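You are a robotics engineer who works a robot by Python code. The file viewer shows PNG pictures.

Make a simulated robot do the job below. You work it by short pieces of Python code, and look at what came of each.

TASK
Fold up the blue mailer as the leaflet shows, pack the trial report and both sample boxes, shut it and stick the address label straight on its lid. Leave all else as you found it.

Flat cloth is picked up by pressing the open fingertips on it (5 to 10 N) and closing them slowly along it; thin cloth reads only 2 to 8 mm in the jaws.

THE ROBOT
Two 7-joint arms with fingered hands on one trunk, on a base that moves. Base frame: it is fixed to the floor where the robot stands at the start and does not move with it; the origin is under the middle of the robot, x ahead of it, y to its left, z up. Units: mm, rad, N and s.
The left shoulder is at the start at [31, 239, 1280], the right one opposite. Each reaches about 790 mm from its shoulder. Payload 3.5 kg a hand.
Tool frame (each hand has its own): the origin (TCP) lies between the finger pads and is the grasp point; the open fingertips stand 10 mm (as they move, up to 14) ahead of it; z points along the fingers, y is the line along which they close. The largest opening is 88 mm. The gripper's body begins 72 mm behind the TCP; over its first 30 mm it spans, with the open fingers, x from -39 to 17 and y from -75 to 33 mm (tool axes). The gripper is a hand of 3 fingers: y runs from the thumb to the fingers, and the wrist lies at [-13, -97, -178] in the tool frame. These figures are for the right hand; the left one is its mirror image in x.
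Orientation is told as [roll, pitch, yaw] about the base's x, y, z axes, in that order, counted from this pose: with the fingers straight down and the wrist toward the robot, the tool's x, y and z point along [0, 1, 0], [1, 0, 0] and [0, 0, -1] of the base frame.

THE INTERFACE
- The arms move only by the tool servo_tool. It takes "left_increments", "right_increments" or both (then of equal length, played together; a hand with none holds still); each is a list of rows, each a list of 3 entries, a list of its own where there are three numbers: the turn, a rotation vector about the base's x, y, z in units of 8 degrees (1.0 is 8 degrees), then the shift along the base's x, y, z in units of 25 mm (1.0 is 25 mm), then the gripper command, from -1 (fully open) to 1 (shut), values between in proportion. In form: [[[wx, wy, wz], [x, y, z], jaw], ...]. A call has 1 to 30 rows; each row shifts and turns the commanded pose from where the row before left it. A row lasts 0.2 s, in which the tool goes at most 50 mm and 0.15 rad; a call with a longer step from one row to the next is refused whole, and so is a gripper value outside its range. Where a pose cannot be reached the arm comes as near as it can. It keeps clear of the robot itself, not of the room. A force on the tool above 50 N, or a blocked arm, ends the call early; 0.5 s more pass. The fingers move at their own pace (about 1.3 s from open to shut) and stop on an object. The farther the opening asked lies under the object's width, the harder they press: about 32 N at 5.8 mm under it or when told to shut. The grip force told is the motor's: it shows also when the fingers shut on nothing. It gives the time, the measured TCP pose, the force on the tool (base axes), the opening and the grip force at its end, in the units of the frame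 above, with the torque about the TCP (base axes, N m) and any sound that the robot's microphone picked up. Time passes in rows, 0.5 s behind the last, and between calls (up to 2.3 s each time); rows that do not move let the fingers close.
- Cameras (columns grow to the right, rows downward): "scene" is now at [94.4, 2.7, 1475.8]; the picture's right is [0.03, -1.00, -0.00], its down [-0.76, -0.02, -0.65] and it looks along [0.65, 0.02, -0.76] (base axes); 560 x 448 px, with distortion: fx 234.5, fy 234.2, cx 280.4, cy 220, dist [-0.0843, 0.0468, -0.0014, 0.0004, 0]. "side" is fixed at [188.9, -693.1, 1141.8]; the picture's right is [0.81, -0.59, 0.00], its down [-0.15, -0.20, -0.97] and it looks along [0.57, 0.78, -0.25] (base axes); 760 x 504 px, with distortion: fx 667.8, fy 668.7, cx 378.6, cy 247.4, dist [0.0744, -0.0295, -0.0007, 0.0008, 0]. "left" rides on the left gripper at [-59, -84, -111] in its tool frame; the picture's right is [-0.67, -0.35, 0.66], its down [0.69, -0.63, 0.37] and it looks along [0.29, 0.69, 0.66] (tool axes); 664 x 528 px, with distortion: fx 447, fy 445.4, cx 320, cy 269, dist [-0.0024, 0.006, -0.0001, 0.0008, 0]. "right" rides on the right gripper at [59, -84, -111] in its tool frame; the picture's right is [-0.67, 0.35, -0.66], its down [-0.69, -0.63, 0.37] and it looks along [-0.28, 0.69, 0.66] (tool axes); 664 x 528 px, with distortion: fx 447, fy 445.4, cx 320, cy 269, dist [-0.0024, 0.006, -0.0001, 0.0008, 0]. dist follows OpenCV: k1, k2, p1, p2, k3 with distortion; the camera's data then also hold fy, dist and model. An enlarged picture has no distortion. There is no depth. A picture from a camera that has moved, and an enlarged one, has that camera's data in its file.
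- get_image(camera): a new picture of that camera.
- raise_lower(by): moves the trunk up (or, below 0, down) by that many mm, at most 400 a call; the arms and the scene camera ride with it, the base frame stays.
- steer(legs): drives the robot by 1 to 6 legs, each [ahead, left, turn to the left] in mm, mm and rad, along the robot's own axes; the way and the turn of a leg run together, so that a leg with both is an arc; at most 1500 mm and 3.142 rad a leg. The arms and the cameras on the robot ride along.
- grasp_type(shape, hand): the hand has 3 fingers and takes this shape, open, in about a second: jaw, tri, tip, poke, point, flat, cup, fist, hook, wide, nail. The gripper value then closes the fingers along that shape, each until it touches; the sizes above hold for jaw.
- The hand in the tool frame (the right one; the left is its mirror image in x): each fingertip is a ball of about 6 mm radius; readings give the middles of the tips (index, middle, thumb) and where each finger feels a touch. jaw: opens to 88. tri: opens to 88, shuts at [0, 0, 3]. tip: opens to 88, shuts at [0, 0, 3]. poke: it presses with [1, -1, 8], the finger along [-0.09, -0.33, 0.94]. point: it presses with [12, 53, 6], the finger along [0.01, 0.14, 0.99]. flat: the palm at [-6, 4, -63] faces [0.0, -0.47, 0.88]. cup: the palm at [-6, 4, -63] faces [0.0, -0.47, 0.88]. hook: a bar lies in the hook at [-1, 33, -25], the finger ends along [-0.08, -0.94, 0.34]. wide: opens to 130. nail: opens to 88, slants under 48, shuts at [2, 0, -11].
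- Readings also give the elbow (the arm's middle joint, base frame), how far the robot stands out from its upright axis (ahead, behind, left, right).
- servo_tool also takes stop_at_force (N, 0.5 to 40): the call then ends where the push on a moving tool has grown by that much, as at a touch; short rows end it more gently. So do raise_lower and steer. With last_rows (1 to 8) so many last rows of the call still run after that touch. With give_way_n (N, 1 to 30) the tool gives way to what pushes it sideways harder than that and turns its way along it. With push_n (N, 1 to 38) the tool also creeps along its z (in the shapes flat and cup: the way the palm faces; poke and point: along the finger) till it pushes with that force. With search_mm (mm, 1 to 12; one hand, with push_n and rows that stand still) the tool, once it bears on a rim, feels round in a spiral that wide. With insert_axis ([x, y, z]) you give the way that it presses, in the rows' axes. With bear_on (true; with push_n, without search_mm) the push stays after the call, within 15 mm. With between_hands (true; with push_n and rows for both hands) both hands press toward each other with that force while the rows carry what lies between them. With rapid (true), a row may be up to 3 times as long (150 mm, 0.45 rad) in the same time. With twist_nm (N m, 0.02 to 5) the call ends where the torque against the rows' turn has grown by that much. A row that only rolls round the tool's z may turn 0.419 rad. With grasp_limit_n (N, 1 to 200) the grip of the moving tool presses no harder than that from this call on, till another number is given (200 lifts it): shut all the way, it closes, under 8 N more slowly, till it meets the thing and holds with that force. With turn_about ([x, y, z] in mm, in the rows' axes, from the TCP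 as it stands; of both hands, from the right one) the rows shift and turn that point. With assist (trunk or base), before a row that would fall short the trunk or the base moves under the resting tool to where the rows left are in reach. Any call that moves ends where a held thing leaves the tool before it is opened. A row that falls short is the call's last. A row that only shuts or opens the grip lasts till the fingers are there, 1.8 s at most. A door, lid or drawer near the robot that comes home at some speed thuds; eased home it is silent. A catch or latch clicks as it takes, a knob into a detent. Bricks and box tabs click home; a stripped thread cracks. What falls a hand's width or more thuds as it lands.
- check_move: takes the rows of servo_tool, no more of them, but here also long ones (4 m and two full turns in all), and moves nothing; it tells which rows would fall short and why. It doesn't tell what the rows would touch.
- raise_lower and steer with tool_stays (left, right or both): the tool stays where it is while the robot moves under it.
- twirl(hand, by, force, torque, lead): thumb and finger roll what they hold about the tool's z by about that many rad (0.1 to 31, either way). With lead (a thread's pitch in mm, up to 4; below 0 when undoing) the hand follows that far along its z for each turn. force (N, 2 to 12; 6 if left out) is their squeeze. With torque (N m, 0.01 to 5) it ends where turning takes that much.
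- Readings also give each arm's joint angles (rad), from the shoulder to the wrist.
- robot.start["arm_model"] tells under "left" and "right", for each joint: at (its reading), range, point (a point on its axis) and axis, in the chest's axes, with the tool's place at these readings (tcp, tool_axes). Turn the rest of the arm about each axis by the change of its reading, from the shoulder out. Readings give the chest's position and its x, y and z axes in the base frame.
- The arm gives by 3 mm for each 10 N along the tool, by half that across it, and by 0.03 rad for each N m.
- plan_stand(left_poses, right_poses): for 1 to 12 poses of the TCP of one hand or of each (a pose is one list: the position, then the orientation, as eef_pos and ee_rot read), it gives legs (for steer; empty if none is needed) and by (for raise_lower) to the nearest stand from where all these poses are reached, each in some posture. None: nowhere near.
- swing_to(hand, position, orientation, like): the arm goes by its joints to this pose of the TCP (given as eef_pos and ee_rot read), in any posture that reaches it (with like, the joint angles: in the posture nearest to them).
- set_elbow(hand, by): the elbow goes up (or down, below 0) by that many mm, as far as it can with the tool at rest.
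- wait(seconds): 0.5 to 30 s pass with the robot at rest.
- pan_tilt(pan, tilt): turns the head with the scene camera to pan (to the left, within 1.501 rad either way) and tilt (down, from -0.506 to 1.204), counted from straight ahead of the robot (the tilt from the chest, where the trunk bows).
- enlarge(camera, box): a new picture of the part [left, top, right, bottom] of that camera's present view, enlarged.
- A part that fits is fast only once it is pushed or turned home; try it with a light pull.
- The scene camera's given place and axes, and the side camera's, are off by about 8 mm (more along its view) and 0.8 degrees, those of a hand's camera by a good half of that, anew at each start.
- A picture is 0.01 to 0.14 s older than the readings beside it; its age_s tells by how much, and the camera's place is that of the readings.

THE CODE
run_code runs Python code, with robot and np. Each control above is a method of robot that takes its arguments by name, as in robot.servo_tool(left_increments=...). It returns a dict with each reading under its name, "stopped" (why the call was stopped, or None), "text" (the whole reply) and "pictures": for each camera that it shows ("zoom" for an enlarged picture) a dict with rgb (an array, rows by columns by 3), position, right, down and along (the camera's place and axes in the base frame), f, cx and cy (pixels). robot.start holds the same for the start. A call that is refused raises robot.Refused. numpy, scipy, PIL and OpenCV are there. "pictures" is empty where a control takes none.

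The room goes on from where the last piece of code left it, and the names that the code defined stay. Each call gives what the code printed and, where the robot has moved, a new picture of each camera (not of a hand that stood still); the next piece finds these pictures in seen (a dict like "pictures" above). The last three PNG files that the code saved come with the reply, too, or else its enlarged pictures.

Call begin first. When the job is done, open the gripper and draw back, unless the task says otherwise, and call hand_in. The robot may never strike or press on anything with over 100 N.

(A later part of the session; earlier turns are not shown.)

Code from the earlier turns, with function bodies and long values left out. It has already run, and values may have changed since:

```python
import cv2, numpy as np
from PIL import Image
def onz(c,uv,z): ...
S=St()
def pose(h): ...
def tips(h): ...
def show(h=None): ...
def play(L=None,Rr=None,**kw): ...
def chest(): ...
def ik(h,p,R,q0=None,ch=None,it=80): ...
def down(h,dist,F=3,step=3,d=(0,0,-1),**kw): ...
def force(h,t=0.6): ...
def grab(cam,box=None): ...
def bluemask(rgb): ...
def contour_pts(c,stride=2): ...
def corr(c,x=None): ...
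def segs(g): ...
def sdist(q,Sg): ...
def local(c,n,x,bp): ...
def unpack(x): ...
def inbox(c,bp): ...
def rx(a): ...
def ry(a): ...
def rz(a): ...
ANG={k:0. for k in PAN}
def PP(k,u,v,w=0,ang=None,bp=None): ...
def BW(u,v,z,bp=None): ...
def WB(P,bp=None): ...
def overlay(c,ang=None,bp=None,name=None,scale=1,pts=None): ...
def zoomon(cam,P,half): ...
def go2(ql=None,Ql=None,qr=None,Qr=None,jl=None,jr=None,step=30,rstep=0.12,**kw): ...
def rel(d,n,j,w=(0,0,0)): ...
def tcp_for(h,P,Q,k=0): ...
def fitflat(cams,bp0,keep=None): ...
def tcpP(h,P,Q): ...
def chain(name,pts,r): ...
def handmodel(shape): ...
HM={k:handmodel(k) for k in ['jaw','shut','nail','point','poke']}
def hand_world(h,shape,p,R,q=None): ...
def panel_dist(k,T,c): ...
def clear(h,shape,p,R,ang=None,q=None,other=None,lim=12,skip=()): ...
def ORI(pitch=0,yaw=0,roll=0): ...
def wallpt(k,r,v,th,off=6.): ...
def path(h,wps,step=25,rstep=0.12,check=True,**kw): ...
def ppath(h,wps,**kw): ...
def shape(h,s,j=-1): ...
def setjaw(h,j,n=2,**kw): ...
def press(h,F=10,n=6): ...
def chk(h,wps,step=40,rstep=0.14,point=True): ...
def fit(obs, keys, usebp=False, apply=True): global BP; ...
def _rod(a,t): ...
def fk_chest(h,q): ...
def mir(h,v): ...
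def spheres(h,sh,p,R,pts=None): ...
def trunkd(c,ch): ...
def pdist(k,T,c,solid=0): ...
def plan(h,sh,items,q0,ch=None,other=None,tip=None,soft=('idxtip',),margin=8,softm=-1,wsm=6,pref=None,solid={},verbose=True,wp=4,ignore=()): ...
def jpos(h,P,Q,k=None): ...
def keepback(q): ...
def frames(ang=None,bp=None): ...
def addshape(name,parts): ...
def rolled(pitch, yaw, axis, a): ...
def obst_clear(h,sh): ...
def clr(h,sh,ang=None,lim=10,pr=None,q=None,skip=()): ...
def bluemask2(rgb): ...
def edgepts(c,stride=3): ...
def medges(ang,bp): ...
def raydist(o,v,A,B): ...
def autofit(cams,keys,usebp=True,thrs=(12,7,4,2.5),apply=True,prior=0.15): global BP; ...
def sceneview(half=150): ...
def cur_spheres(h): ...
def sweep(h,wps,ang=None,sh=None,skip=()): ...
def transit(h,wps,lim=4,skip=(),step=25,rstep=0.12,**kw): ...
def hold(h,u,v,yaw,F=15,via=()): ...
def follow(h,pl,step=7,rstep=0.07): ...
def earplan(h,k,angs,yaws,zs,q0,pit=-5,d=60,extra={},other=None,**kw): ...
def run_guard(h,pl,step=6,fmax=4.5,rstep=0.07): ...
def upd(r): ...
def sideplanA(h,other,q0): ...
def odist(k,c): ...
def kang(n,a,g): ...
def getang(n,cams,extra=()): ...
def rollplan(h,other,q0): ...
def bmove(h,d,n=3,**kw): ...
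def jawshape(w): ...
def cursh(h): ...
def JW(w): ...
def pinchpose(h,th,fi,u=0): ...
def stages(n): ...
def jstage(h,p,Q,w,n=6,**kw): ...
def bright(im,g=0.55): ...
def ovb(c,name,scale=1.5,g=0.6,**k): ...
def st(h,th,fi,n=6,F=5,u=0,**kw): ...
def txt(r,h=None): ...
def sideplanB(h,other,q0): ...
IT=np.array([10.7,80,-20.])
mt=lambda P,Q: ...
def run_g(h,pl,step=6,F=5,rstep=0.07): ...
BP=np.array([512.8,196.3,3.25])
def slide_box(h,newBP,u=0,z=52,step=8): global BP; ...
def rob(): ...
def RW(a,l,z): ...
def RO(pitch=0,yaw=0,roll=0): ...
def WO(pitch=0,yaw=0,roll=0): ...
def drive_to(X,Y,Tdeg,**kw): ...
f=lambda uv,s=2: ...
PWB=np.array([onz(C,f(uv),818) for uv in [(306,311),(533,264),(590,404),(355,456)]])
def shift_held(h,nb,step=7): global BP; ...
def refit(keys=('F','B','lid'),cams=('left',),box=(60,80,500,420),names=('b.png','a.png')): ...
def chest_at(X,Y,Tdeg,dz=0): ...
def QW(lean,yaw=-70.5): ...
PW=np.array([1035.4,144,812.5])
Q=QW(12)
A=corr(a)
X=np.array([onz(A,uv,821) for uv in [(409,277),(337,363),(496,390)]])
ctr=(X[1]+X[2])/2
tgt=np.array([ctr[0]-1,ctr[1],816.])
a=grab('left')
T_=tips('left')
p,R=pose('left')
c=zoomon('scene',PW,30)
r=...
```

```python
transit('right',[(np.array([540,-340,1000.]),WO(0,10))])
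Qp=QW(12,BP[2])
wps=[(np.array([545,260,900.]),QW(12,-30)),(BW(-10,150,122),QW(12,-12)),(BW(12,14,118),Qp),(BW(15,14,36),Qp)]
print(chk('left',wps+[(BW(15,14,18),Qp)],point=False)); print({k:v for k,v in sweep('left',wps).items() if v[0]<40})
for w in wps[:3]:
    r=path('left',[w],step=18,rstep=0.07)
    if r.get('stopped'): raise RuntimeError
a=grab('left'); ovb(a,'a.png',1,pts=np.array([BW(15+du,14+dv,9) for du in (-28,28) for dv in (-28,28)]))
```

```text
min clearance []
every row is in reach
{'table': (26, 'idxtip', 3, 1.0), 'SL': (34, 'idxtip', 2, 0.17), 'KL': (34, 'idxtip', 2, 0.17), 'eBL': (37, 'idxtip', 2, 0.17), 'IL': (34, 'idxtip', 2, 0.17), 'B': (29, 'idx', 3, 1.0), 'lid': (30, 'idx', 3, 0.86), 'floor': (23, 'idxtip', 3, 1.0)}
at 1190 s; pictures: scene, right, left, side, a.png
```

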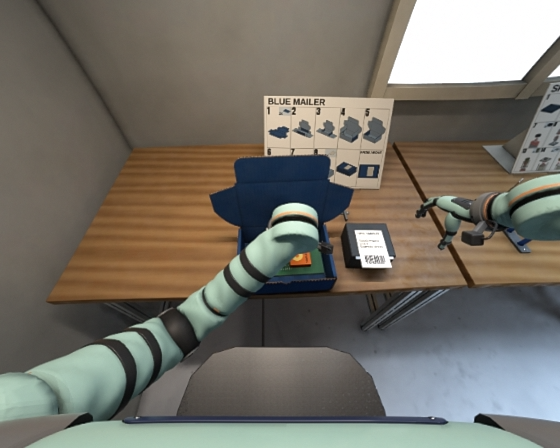

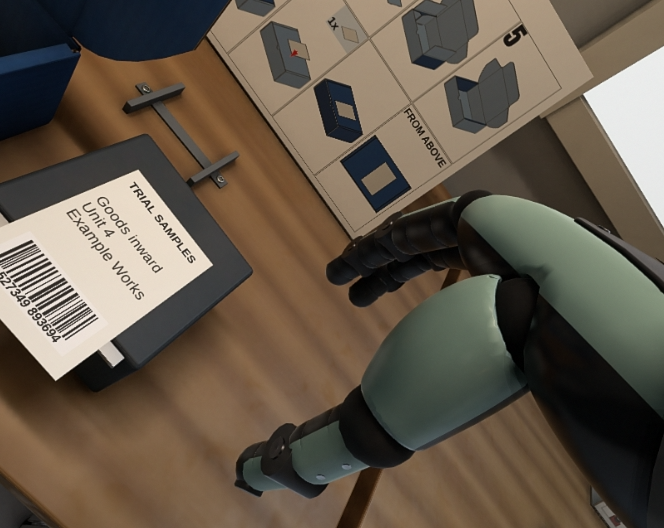

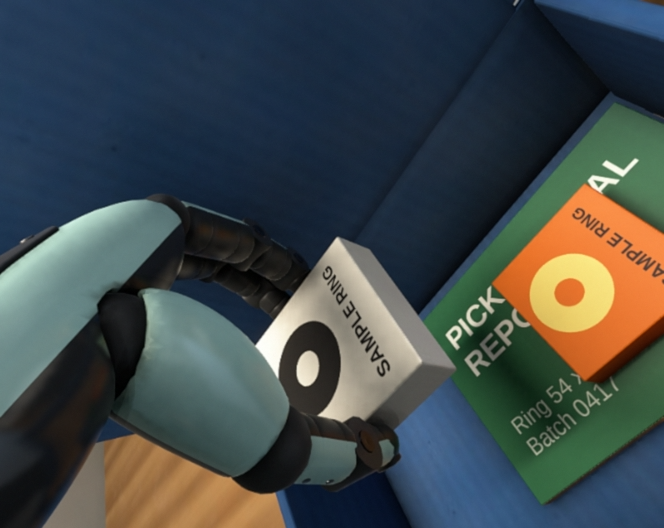

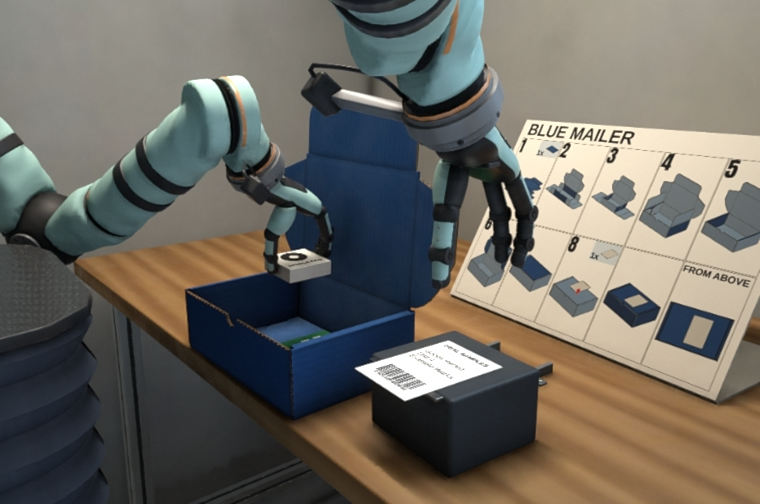

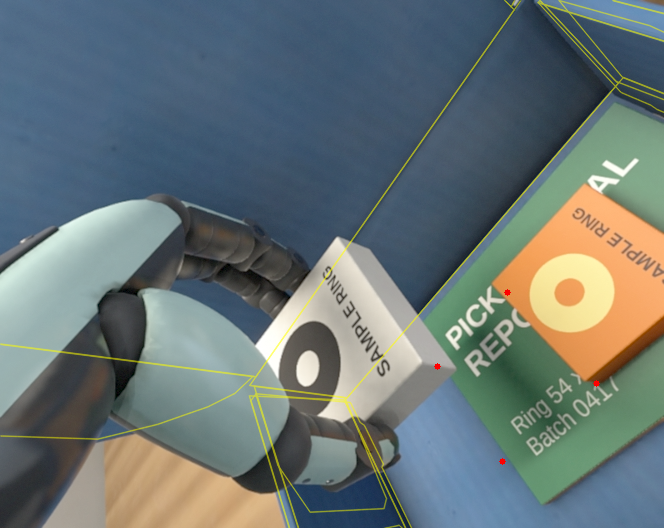

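```python
A=corr(a); oe=np.array([WB(onz(A,uv,827)) for uv in [(492,286),(585,380),(588,184)]]); print(np.round(oe,1), np.round(WB(onz(A,(544,501),809)),1))
v=oe[:2,1].max()+28.5+5; print(v,S.last['left_elbow'])
r=path('left',[(BW(13,v,45),Qp)],step=12); r=path('left',[(BW(13,v,32),Qp)],step=3,stop_at_force=2.5); print(r['left_force'],r['left_elbow'])
if not r.get('stopped'): r=down('left',18,F=2.5,step=1.5)
print(np.round(WB(r['left_eef_pos']),1),r['left_force'])
```

```text
[[ 41.4 -15.6  27. ]
 [-14.4 -16.5  27. ]
 [ 40.8 -73.7  27. ]] [-34.5  36.6   9. ]
17.86978243101626 [341.0, 183.5, 955.2]
[0.7, -0.2, -1.6] [346.5, 220.1, 954.9]
STOPPED stopped in row 9 (left hand): the force on the tool changed by as much as was asked; the commanded pose now lies on the row's line, as far along as the tool got
[13.7 18.2 22. ] [0.4, 0.0, -1.8]
at 1196 s; pictures: scene, left, side
```

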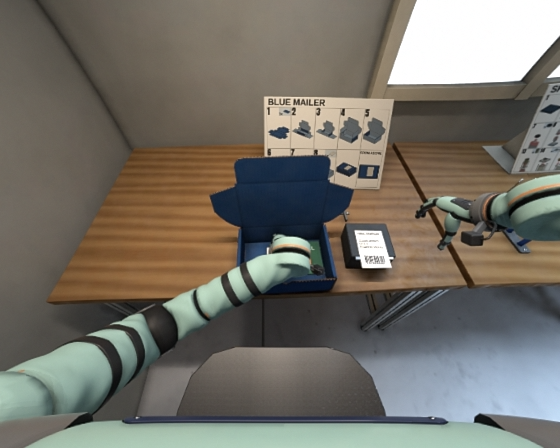

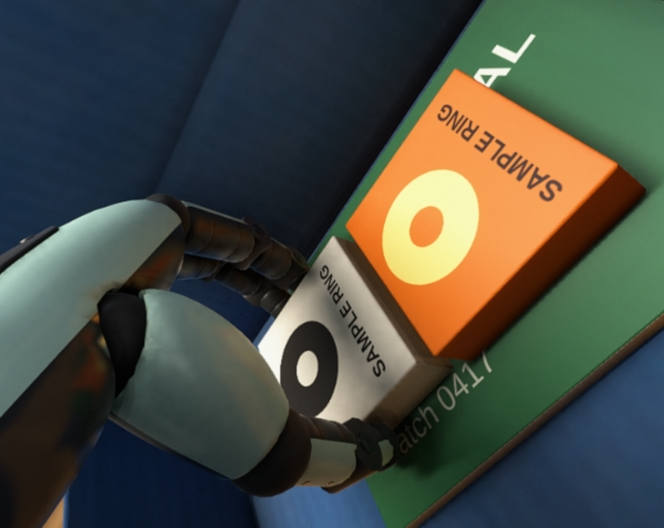

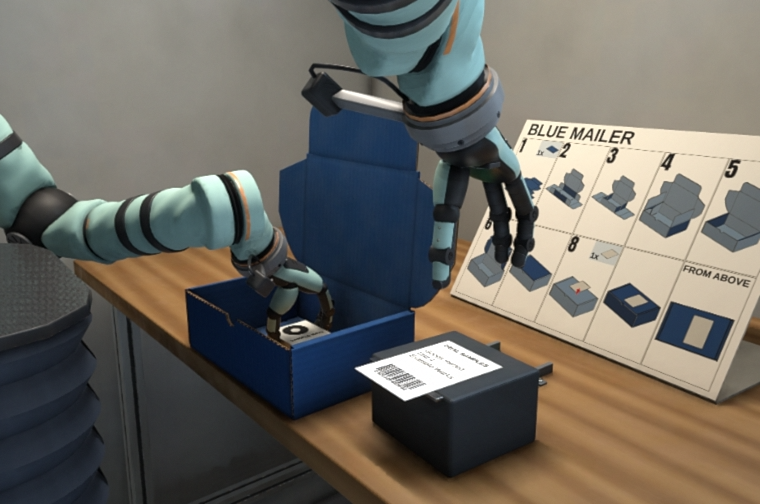

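```python
down('left',2,F=3,step=1)
setjaw('left',JW(72),3,grasp_limit_n=200)
path('left',[(BW(8,18,122),Qp)],step=15)
setjaw('left',JW(36),1)
wps=[(BW(-5,80,135),ORI(0,-40)),(BW(14,116.7,125),ORI(0,-90))]
transit('left',wps); print(S.last['left_elbow'])
cs=refit()
```

```text
STOPPED stopped in row 2 (left hand): the force on the tool changed by as much as was asked; the commanded pose now lies on the row's line, as far along as the tool got
min clearance [('lid', (43, 'mid', 0, 0.09)), ('SL', (43, 'thumbtip', 1, 0.62))]
[372.4, 387.6, 1029.3]
autofit {'F': (90.1, 0.2), 'B': (85.6, 0.3), 'lid': (0.9, 0.4)} [559.58 -20.11   3.21] [(505, 568), (425, 567), (498, 684)] rms 0.73
at 1205 s; pictures: scene, left, side, b.png, a.png
```

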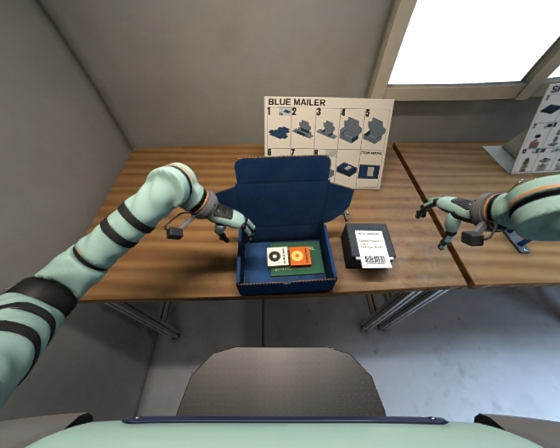

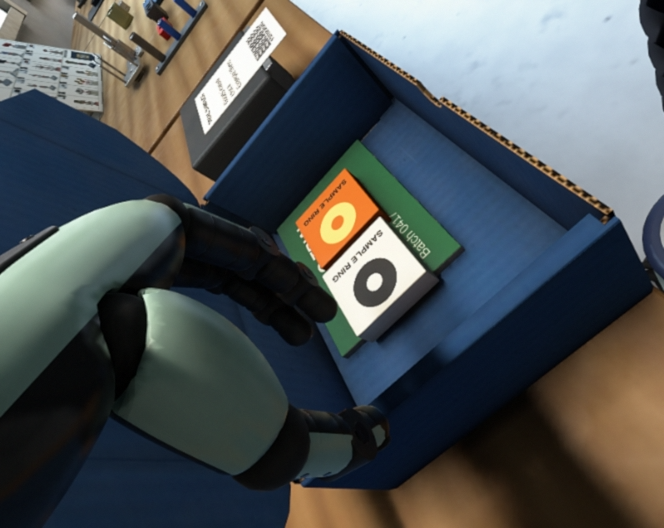

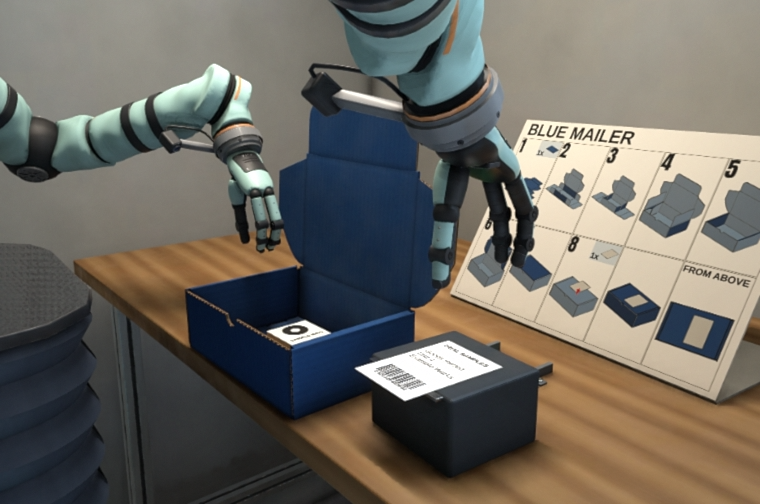

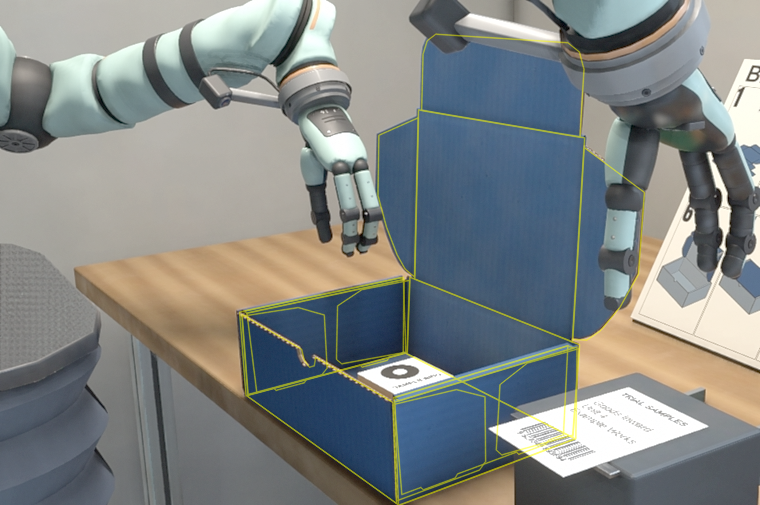

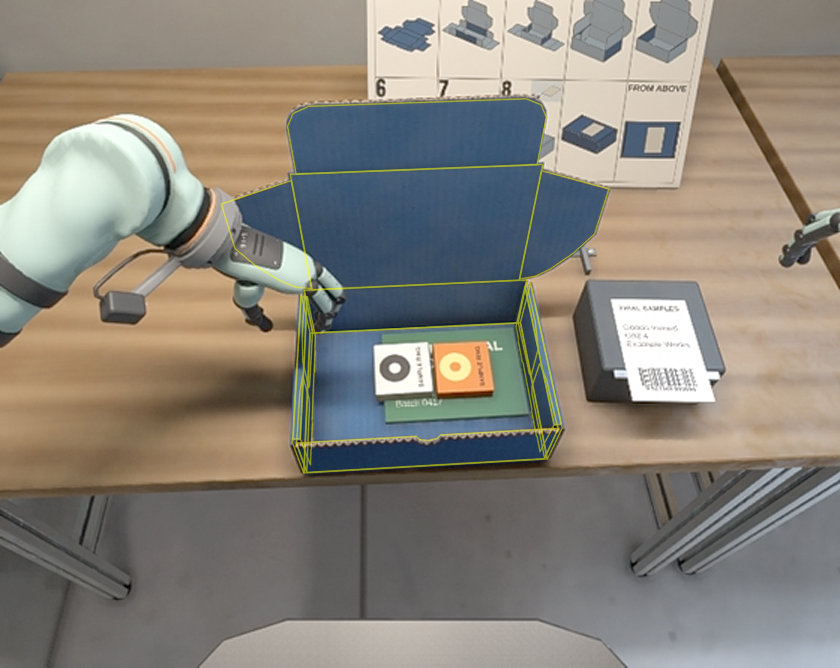

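```python
h='left'
r=path(h,[(BW(14,116.7,50),ORI(0,-90))],step=10,stop_at_force=4)
r=setjaw(h,JW(1),5,grasp_limit_n=25); print('grip',r[h+'_grip_width'],r[h+'_force'])
shift_held(h,(556,70,2.0))
setjaw(h,JW(36),3,grasp_limit_n=200); p,R=pose(h); path(h,[(p+[0,0,75],R)],step=15)
transit(h,[(np.array([540,310,950.]),WO(0,-70))])
ANG['B']=86.3
cs=refit(('F','B','lid','DL','DR','T')); print(S.last['left_elbow'],S.last['chest position'],S.last['trunk travel left (down, up)'])
print(HM['point'][0]); print(np.round(HM['point'][1]).tolist())
```

```text
grip 1.4 [-0.5, 0.4, 0.0]
F [-0.5, -1.6, -0.2] [-0.04, -0.02, 0.04]
min clearance [('KL', (41, 'midtip', 0, 0.09)), ('IL', (41, 'midtip', 0, 0.09))]
autofit {'F': (90.4, 0.2), 'B': (85.5, 0.3), 'lid': (0.9, 0.5), 'DL': (1.2, 0.5), 'DR': (3.2, 0.5), 'T': (2.5, 0.7)} [556.43  69.05   1.5 ] [(538, 553), (433, 559), (378, 502)] rms 0.77
[249.4, 500.5, 1089.3] [143.4, -8.1, 1215.0] [-291.0, 163.0]
['palm', 'palm', 'palm', 'palm', 'palm', 'palm', 'palm', 'palm', 'palm', 'palm', 'palm', 'palm', 'palm', 'palm', 'palm', 'palm', 'palm', 'palm', 'palm', 'palm', 'flange', 'flange', 'flange', 'flange', 'flange', 'flange', 'flange', 'flange', 'flange', 'flange', 'flange', 'flange', 'flange', 'flange', 'flange', 'flange', 'flange', 'flange', 'flange', 'flange', 'flange', 'flange', 'flange', 'flange', 'wrist', 'wrist', 'cam', 'cam', 'cam', 'cam', 'cam', 'cam', 'cam', 'cam', 'cam', 'idx', 'idx', 'idx', 'idx', 'idx', 'idx', 'idx', 'idx', 'idx', 'idx', 'idx', 'idx', 'idx', 'idxtip', 'idxtip', 'idxtip', 'idxtip', 'mid', 'mid', 'mid', 'mid', 'mid', 'mid', 'mid', 'mid', 'mid', 'mid', 'mid', 'mid', 'mid', 'mid', 'mid', 'mid', 'mid', 'mid', 'mid', 'thenar', 'thenar', 'thenar', 'thenar', 'thumb', 'thumb', 'thumb', 'thumb', 'thumb', 'thumb', 'thumb', 'thumb',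 'thumb', 'thumbtip', 'thumbtip', 'thumbtip', 'thumbtip', 'thumbtip']
[[7.0, 22.0, -70.0], [6.0, 15.0, -74.0], [6.0, 7.0, -78.0], [5.0, -0.0, -83.0], [5.0, -8.0, -87.0], [4.0, -15.0, -91.0], [4.0, -23.0, -95.0], [3.0, -30.0, -100.0], [3.0, -38.0, -104.0], [2.0, -45.0, -108.0], [-12.0, 22.0, -70.0], [-12.0, 15.0, -74.0], [-12.0, 7.0, -78.0], [-13.0, -0.0, -83.0], [-13.0, -8.0, -87.0], [-13.0, -15.0, -91.0], [-13.0, -23.0, -95.0], [-14.0, -30.0, -100.0], [-14.0, -38.0, -104.0], [-14.0, -45.0, -108.0], [-13.0, -41.0, -144.0], [-13.0, -50.0, -155.0], [-1.0, -43.0, -142.0], [-1.0, -53.0, -153.0], [9.0, -50.0, -136.0], [9.0, -60.0, -148.0], [12.0, -60.0, -128.0], [12.0, -69.0, -140.0], [9.0, -70.0, -120.0], [9.0, -79.0, -132.0], [-1.0, -77.0, -114.0], [-1.0, -86.0, -126.0], [-13.0, -79.0, -112.0], [-13.0, -89.0, -124.0], [-26.0, -77.0, -114.0], [-26.0, -86.0, -126.0], [-35.0, -70.0, -120.0], [-35.0, -79.0, -132.0], [-38.0, -60.0, -128.0], [-38.0, -69.0, -140.0], [-35.0, -50.0, -136.0], [-35.0, -60.0, -148.0], [-26.0, -43.0, -142.0], [-26.0, -53.0, -153.0], [-13.0, -82.0, -158.0], [-13.0, -100.0, -185.0], [15.0, -75.0, -135.0], [21.0, -77.0, -133.0], [28.0, -79.0, -131.0], [34.0, -81.0, -129.0], [41.0, -84.0, -128.0], [47.0, -86.0, -126.0], [54.0, -88.0, -124.0], [60.0, -90.0, -122.0], [62.0, -92.0, -119.0], [14.0, 27.0, -67.0], [14.0, 29.0, -62.0], [13.0, 31.0, -57.0], [13.0, 33.0, -52.0], [12.0, 35.0, -47.0], [12.0, 37.0, -42.0], [11.0, 39.0, -37.0], [11.0, 41.0, -32.0], [11.0, 41.0, -32.0], [11.0, 43.0, -27.0], [11.0, 44.0, -22.0], [11.0, 46.0, -17.0], [11.0, 48.0, -12.0], [11.0, 48.0, -12.0], [11.0, 50.0, -8.0], [11.0, 51.0, -4.0], [11.0, 52.0, 0.0], [-8.0, 26.0, -66.0], [-8.0, 26.0, -61.0], [-8.0, 26.0, -55.0], [-8.0, 25.0, -50.0], [-8.0, 25.0, -44.0], [-8.0, 25.0, -39.0],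 [-8.0, 24.0, -34.0], [-8.0, 24.0, -28.0], [-8.0, 24.0, -23.0], [-8.0, 24.0, -23.0], [-8.0, 19.0, -23.0], [-8.0, 14.0, -24.0], [-8.0, 8.0, -24.0], [-8.0, 3.0, -25.0], [-8.0, -2.0, -25.0], [-8.0, -2.0, -25.0], [-8.0, -3.0, -31.0], [-8.0, -4.0, -37.0], [-8.0, -5.0, -43.0], [3.0, -25.0, -88.0], [5.0, -21.0, -78.0], [8.0, -16.0, -68.0], [10.0, -12.0, -58.0], [12.0, -8.0, -48.0], [12.0, -8.0, -48.0], [12.0, -8.0, -48.0], [12.0, -5.0, -44.0], [13.0, -2.0, -40.0], [13.0, 0.0, -36.0], [13.0, 3.0, -32.0], [14.0, 6.0, -28.0], [14.0, 9.0, -24.0], [14.0, 9.0, -24.0], [14.0, 13.0, -24.0], [14.0, 18.0, -24.0], [15.0, 22.0, -23.0], [15.0, 26.0, -23.0]]
at 1221 s; pictures: scene, left, side, b.png, a.png
```

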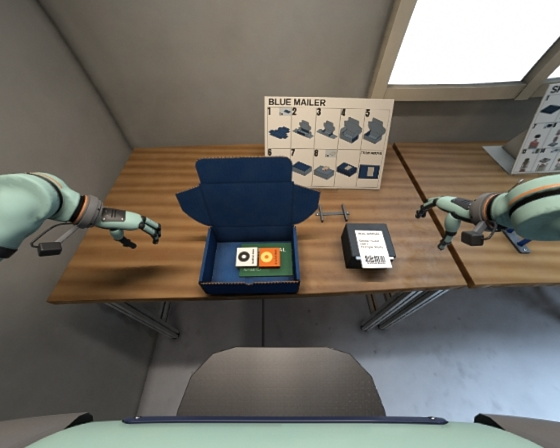

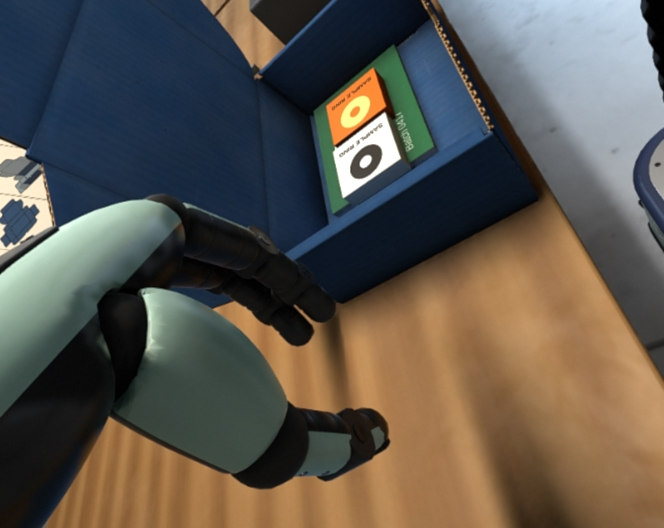

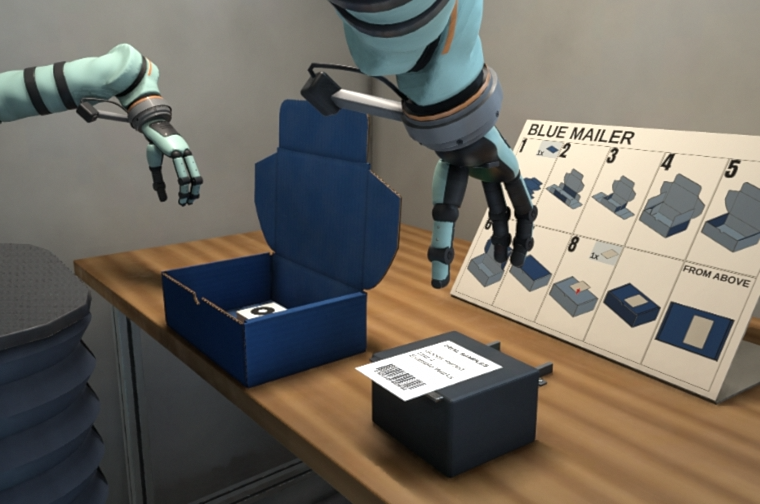

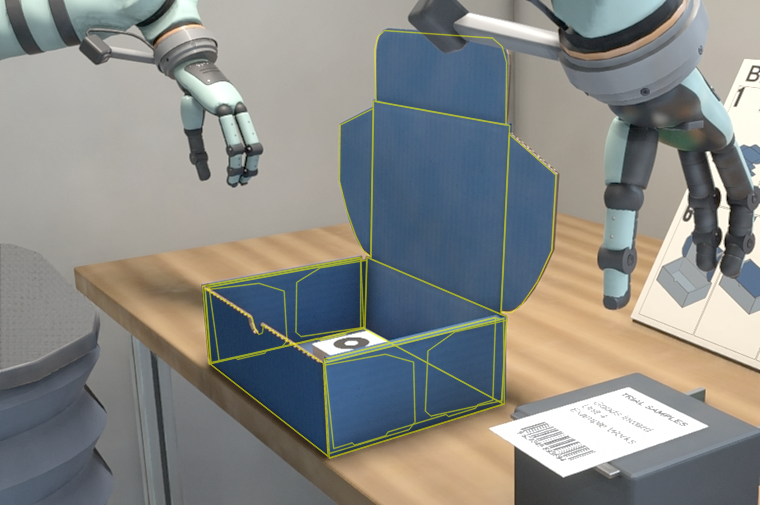

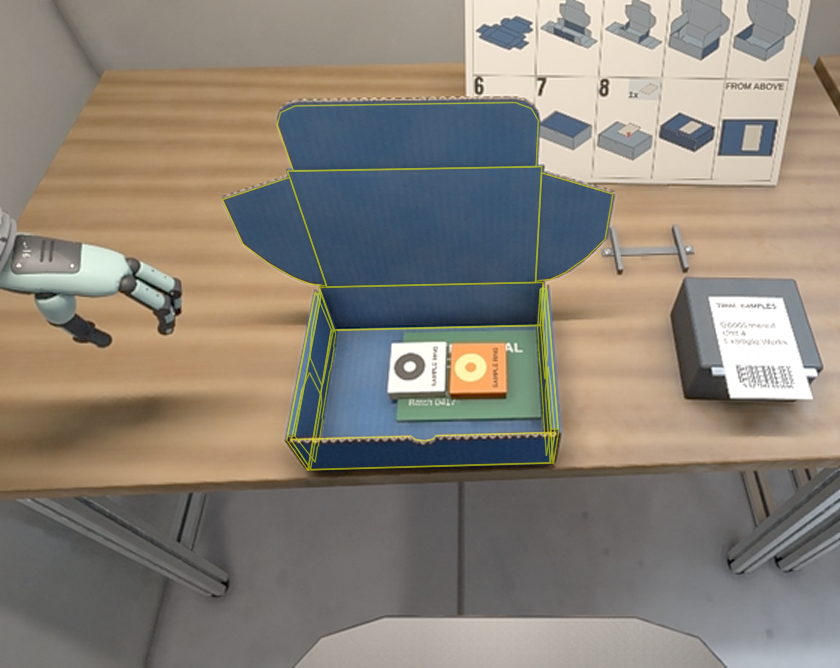

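```python
setjaw('right',-1,2)
hold('right',-56,-25,90,F=15,via=[(BW(-50,-250,170),ORI(0,50)),(BW(-56,-60,130),ORI(0,85))])
def dustplan(h,spec,q0,s_=55,d_=46):
    n='DL' if h=='left' else 'DR'; s=1 if h=='left' else -1
    items=[(PP(n,155+s_,s*(109+d),-o,{n:t,'lid':l}),{n:t,'lid':l}) for t,l,d,o,p,y in spec]
    prefs=[ORI(p,y*s) for t,l,d,o,p,y in spec]
    q0,e,_=ik(h,items[0][0]-prefs[0]@mir(h,IT),prefs[0],q0)
    pl=plan(h,'flat',items,q0,solid={n:1},other=cur_spheres('right' if h=='left' else 'left'),tip=IT,pref=prefs,soft=('idxtip','midtip'),softm=-1,wp=12,wsm=2,margin=4)[0]
    print([np.round(WB(i[0])).tolist() for i in items]); return pl
specD=[(0,0,84,16,-12,-100),(0,0,46,16,-12,-100),(15,10,46,7,-12,-98),(35,18,46,7,-12,-92),(60,12,46,7,-12,-80),(90,0,46,7,-12,-65),(115,-8,46,7,-12,-50),(138,-14,46,7,-12,-35)]
PD=dustplan('left',specD,np.array(S.last['left_joint angles']))
```

```text
min clearance [('F', (6, 'thenar', 3, 1.0)), ('floor', (7, 'idxtip', 3, 1.0))]
STOPPED stopped in row 6 (right hand): the force on the tool changed by as much as was asked; the commanded pose now lies on the row's line, as far along as the tool got
press [502.1, 44.9, 810.1] [0.6, -3.0, 14.4] [None, [-7.6, 51.6, 9.2], [-0.2, -51.3, 7.2]]
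0 [  1. -10. -98.] err 0.0 [ 0.9  0.8 -0.4  0.6  2.4 -2.1 -1.2] {}
1 [   0.  -12. -100.] err 0.0 [ 0.9  0.7 -0.4  0.6  2.4 -2.1 -1.1] {}
2 [ -0. -12. -98.] err 0.0 [ 0.7  0.8 -0.4  1.   2.4 -2.  -1. ] {'idx/DL': 4, 'idxtip/DL': 0}
3 [ -0. -12. -92.] err 0.0 [ 0.6  0.9 -0.3  1.2  2.4 -1.8 -0.9] {'idxtip/DL': 0}
4 [ -0. -12. -80.] err 0.0 [ 0.4  0.9 -0.2  1.5  2.2 -1.6 -0.8] {'idxtip/DL': 0}
5 [ -0. -12. -65.] err 0.0 [ 0.2  0.9 -0.1  1.8  1.9 -1.3 -0.5] {'idxtip/DL': 0, 'midtip/DL': -1}
6 [  0. -12. -46.] err 0.1 [ 0.1  0.8 -0.2  2.1  1.4 -1.1  0. ] {'idxtip/DL': 0, 'midtip/DL': -3}
7 [  2. -12. -27.] err 0.1 [ 0.1  0.7 -0.3  2.3  0.8 -1.3  0.6] {'idxtip/DL': 0, 'midtip/DL': -4}
[[106.0, 193.0, 130.0], [106.0, 155.0, 130.0], [75.0, 155.0, 131.0], [53.0, 151.0, 125.0], [43.0, 138.0, 126.0], [44.0, 116.0, 135.0], [54.0, 96.0, 140.0], [69.0, 79.0, 140.0]]
at 1237 s; pictures: scene, right, side
```

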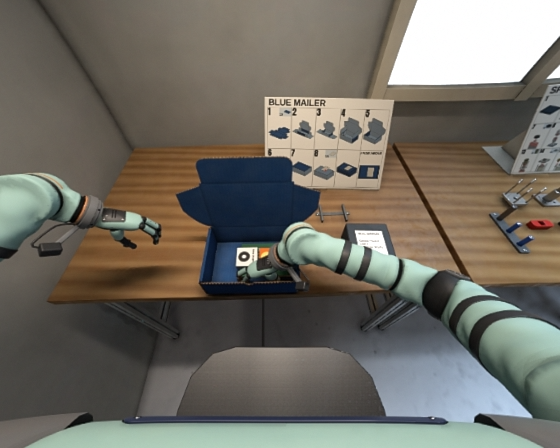

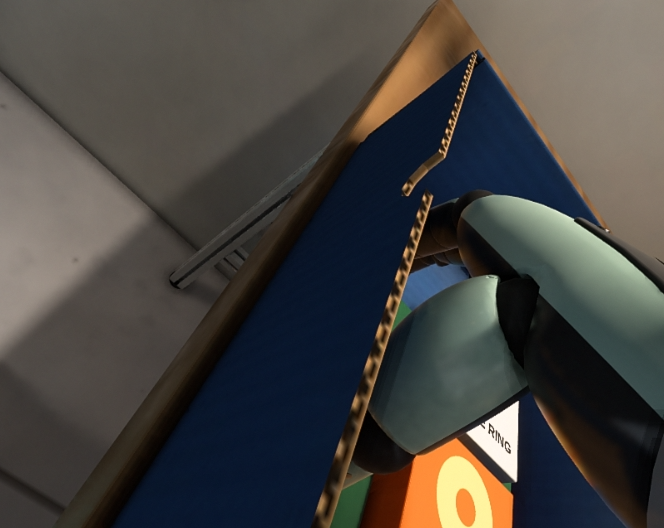

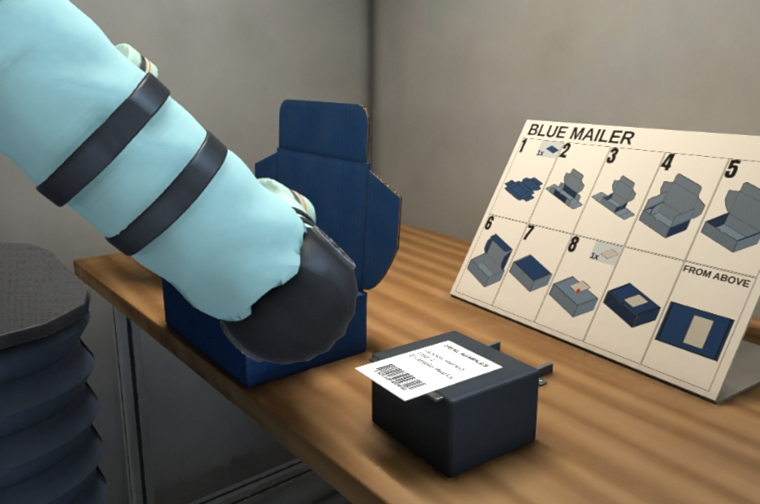

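```python
print(S.last['right_elbow'],obst_clear('right','jaw'))
r=upd(robot.set_elbow(hand='right',by=130)); print(r['right_elbow'],r['right_force'],[l for l in r['text'].split('\n') if 'press' in l])
if abs(r['right_force'][2])<9: press('right',15)
specD=[(0,0,84,14,-10,-88),(0,0,47,14,-10,-88),(15,10,47,7,-10,-88),(35,18,46,7,-12,-85),(60,12,46,7,-12,-76),(90,0,46,7,-12,-62),(115,-8,46,8,-12,-46),(138,-14,46,9,-12,-30)]
PD=dustplan('left',specD,np.array(S.last['left_joint angles']))
transit('left',[(np.array([570,380,940.]),WO(-10,-80))]); shape('left','flat')
print(sweep('left',[PD[0][:2]])); print(chk('left',[w[:2] for w in PD],point=False))
```

```text
[392.5, -315.3, 1002.7] {'dispenser': (81, 'forearm'), 'leaflet': (307, 'forearm'), 'table': (2, 'midtip'), 'wall': (575, 'midtip'), 'riser': (214, 'flange')}
[484.1, -298.1, 1136.3] [0.2, -1.0, 16.6] []
0 [  0. -10. -88.] err 0.0 [ 0.7  0.8 -0.3  0.9  2.3 -1.9 -1. ] {}
1 [ -0. -10. -88.] err 0.0 [ 0.7  0.8 -0.3  1.   2.3 -1.9 -0.9] {'idx/DL': 4}
2 [ -2. -10. -90.] err 0.1 [ 0.6  0.8 -0.3  1.2  2.3 -1.9 -0.9] {'idx/DL': 2, 'idxtip/DL': 0}
3 [ -0. -12. -85.] err 0.0 [ 0.5  0.9 -0.2  1.4  2.3 -1.7 -0.8] {'idxtip/DL': 0}
4 [ -0. -12. -76.] err 0.0 [ 0.3  0.9 -0.2  1.6  2.1 -1.5 -0.7] {'idxtip/DL': 0}
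5 [ -0. -12. -63.] err 0.0 [ 0.2  0.9 -0.1  1.9  1.8 -1.3 -0.4] {'idxtip/DL': 0, 'midtip/DL': 0}
6 [  0. -12. -45.] err 0.0 [ 0.1  0.8 -0.1  2.1  1.4 -1.2  0. ] {'midtip/DL': -2}
7 [  1. -12. -27.] err 0.1 [ 0.1  0.6 -0.2  2.3  0.9 -1.4  0.5] {'midtip/DL': -2}
[[104.0, 193.0, 130.0], [104.0, 156.0, 130.0], [75.0, 156.0, 130.0], [53.0, 151.0, 125.0], [43.0, 138.0, 126.0], [44.0, 116.0, 135.0], [54.0, 97.0, 140.0], [68.0, 81.0, 140.0]]
min clearance [('DL', (87, 'mid', 0, 0.14))]
{'DL': (18, 'midtip', 0, 0.7), 'B': (68, 'midtip', 0, 1.0), 'lid': (75, 'midtip', 0, 1.0), 'T': (86, 'midtip', 0, 0.7), 'eBL': (79, 'midtip', 0, 1.0), 'SL': (75, 'midtip', 0, 1.0), 'KL': (75, 'midtip', 0, 1.0), 'IL': (80, 'midtip', 0, 1.0)}
every row is in reach
at 1245 s; pictures: scene, right, left, side
```

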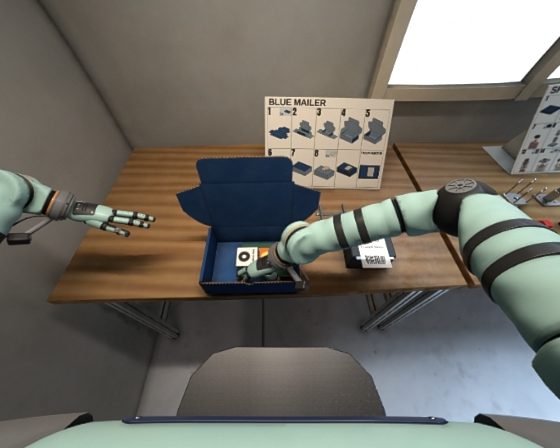

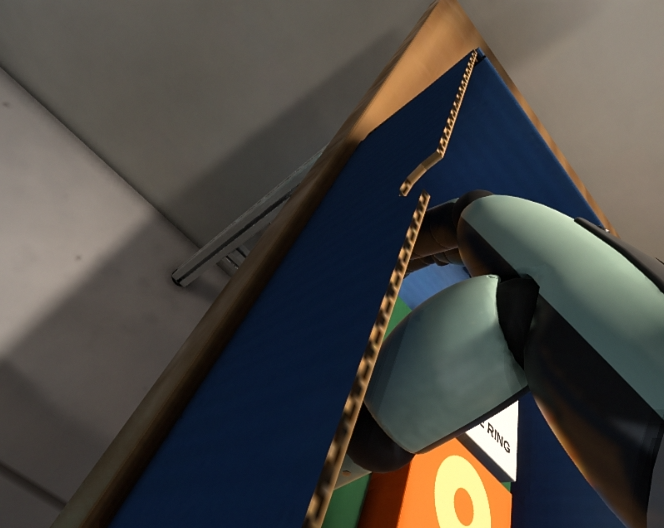

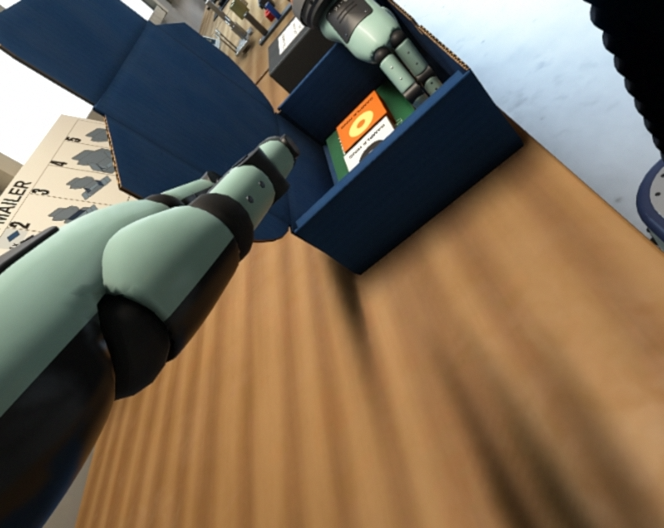

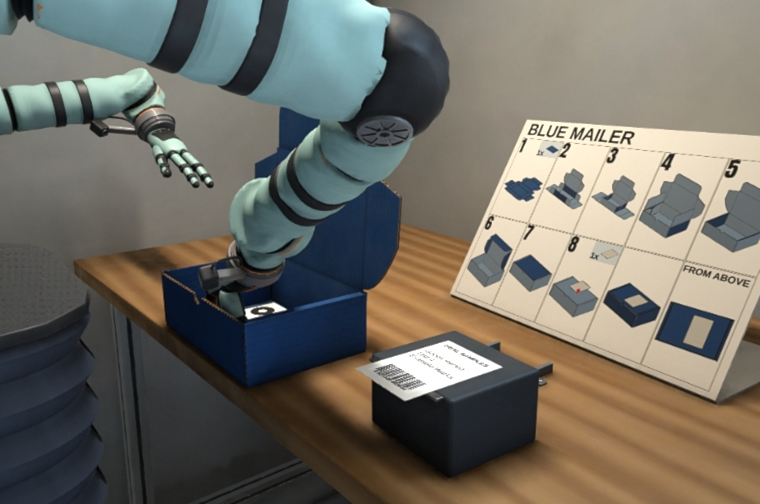

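```python
p0,Q0,_=PD[0]
path('left',[(p0+[0,12,0],Q0),(p0,Q0)],step=20)
ok=run_g('left',PD[1:5],step=6,F=5)
def flapfit(keys,cams=('left',),usebp=False,box=(120,60,480,400),thrs=(14,8,4,2.5)):
    b=grab('side',box); c1=zoomon('scene',BW(30,0,140),95); cs=[b,c1]+[grab(k) for k in cams]
    autofit(cs,list(keys),usebp=usebp,thrs=thrs); ovb(b,'b.png',1); ovb(c1,'a.png',1.6); ovb(cs[2],'c.png',1); return cs
ANG.update(DL=60,lid=10); cs=flapfit(['DL','lid']); print(np.round(WB(tips('left')),1),S.last.get('left_touch'),S.last['left_elbow'])
```

```text
F [-0.4  0.7 -0.6]  F [ 0.7 -0.2 -0.8]  F [3.3 1.9 0.3]  F [ 2.1  1.8 -1.4]
autofit {'DL': (61.2, 0.3), 'lid': (15.3, 0.1)} [556.43  69.05   1.5 ] [(211, 360), (451, 666), (477, 681)] rms 0.87
[[ 41.2 137.7 125.7]
 [ 61.9 133.3 124.1]
 [  9.3 167.8 136.9]] [[-13.9, 86.4, -20.0], None, None] [278.3, 454.4, 1029.1]
at 1257 s; pictures: scene, left, side, b.png, a.png, c.png
```

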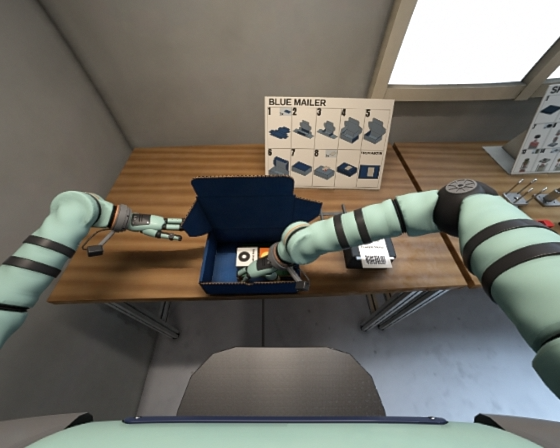

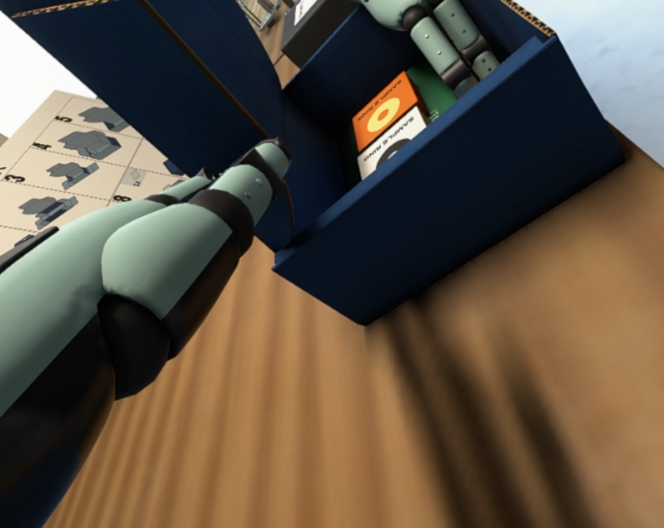

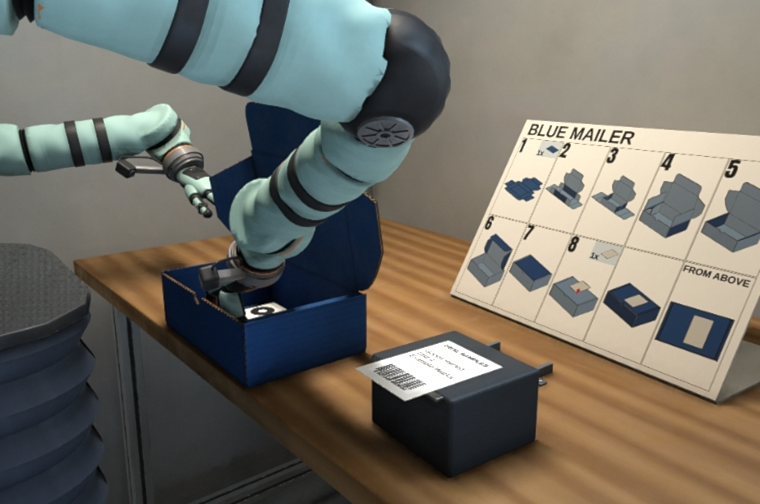

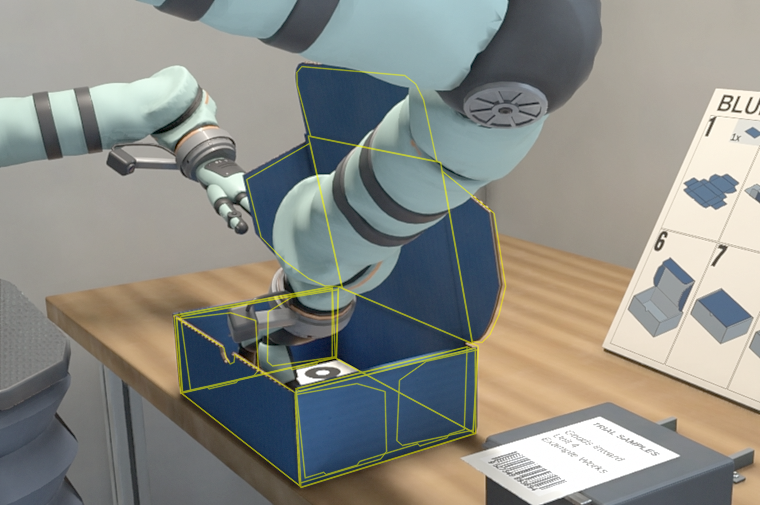

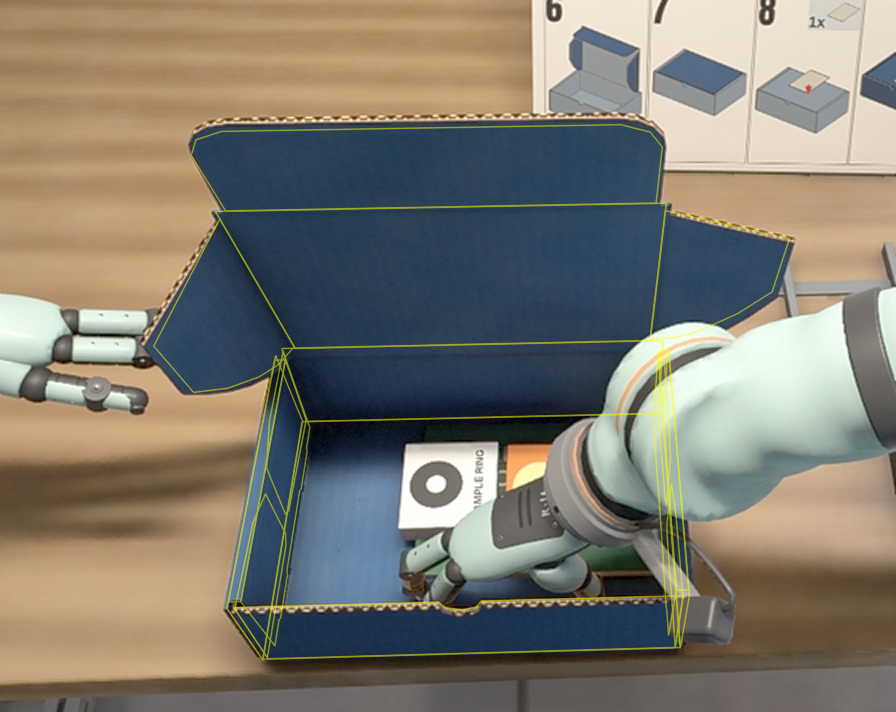

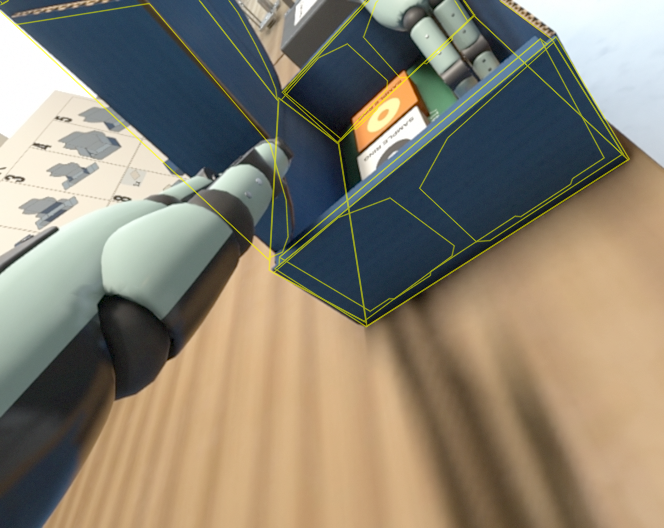

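```python
ok=run_g('left',PD[5:],step=6,F=5)
ANG.update(DL=135,lid=-8); cs=flapfit(['DL','lid']); print(np.round(WB(tips('left')),1),S.last.get('left_touch'),S.last['left_elbow'])
```

```text
F [-0.4  2.5 -1.4]  F [-0.7  5.3 -0.8]  F [-2.1  6.1  0.2]
autofit {'DL': (144.2, 0.5), 'lid': (-10.5, 0.2)} [556.43  69.05   1.5 ] [(240, 347), (386, 618), (522, 757)] rms 0.98
[[ 68.6  79.8 140.6]
 [ 84.5  93.6 138.3]
 [ 25.2  75.  149.9]] [None, [5.9, 95.5, -15.8], None] [207.6, 382.3, 952.9]
at 1266 s; pictures: scene, left, side, b.png, a.png, c.png
```

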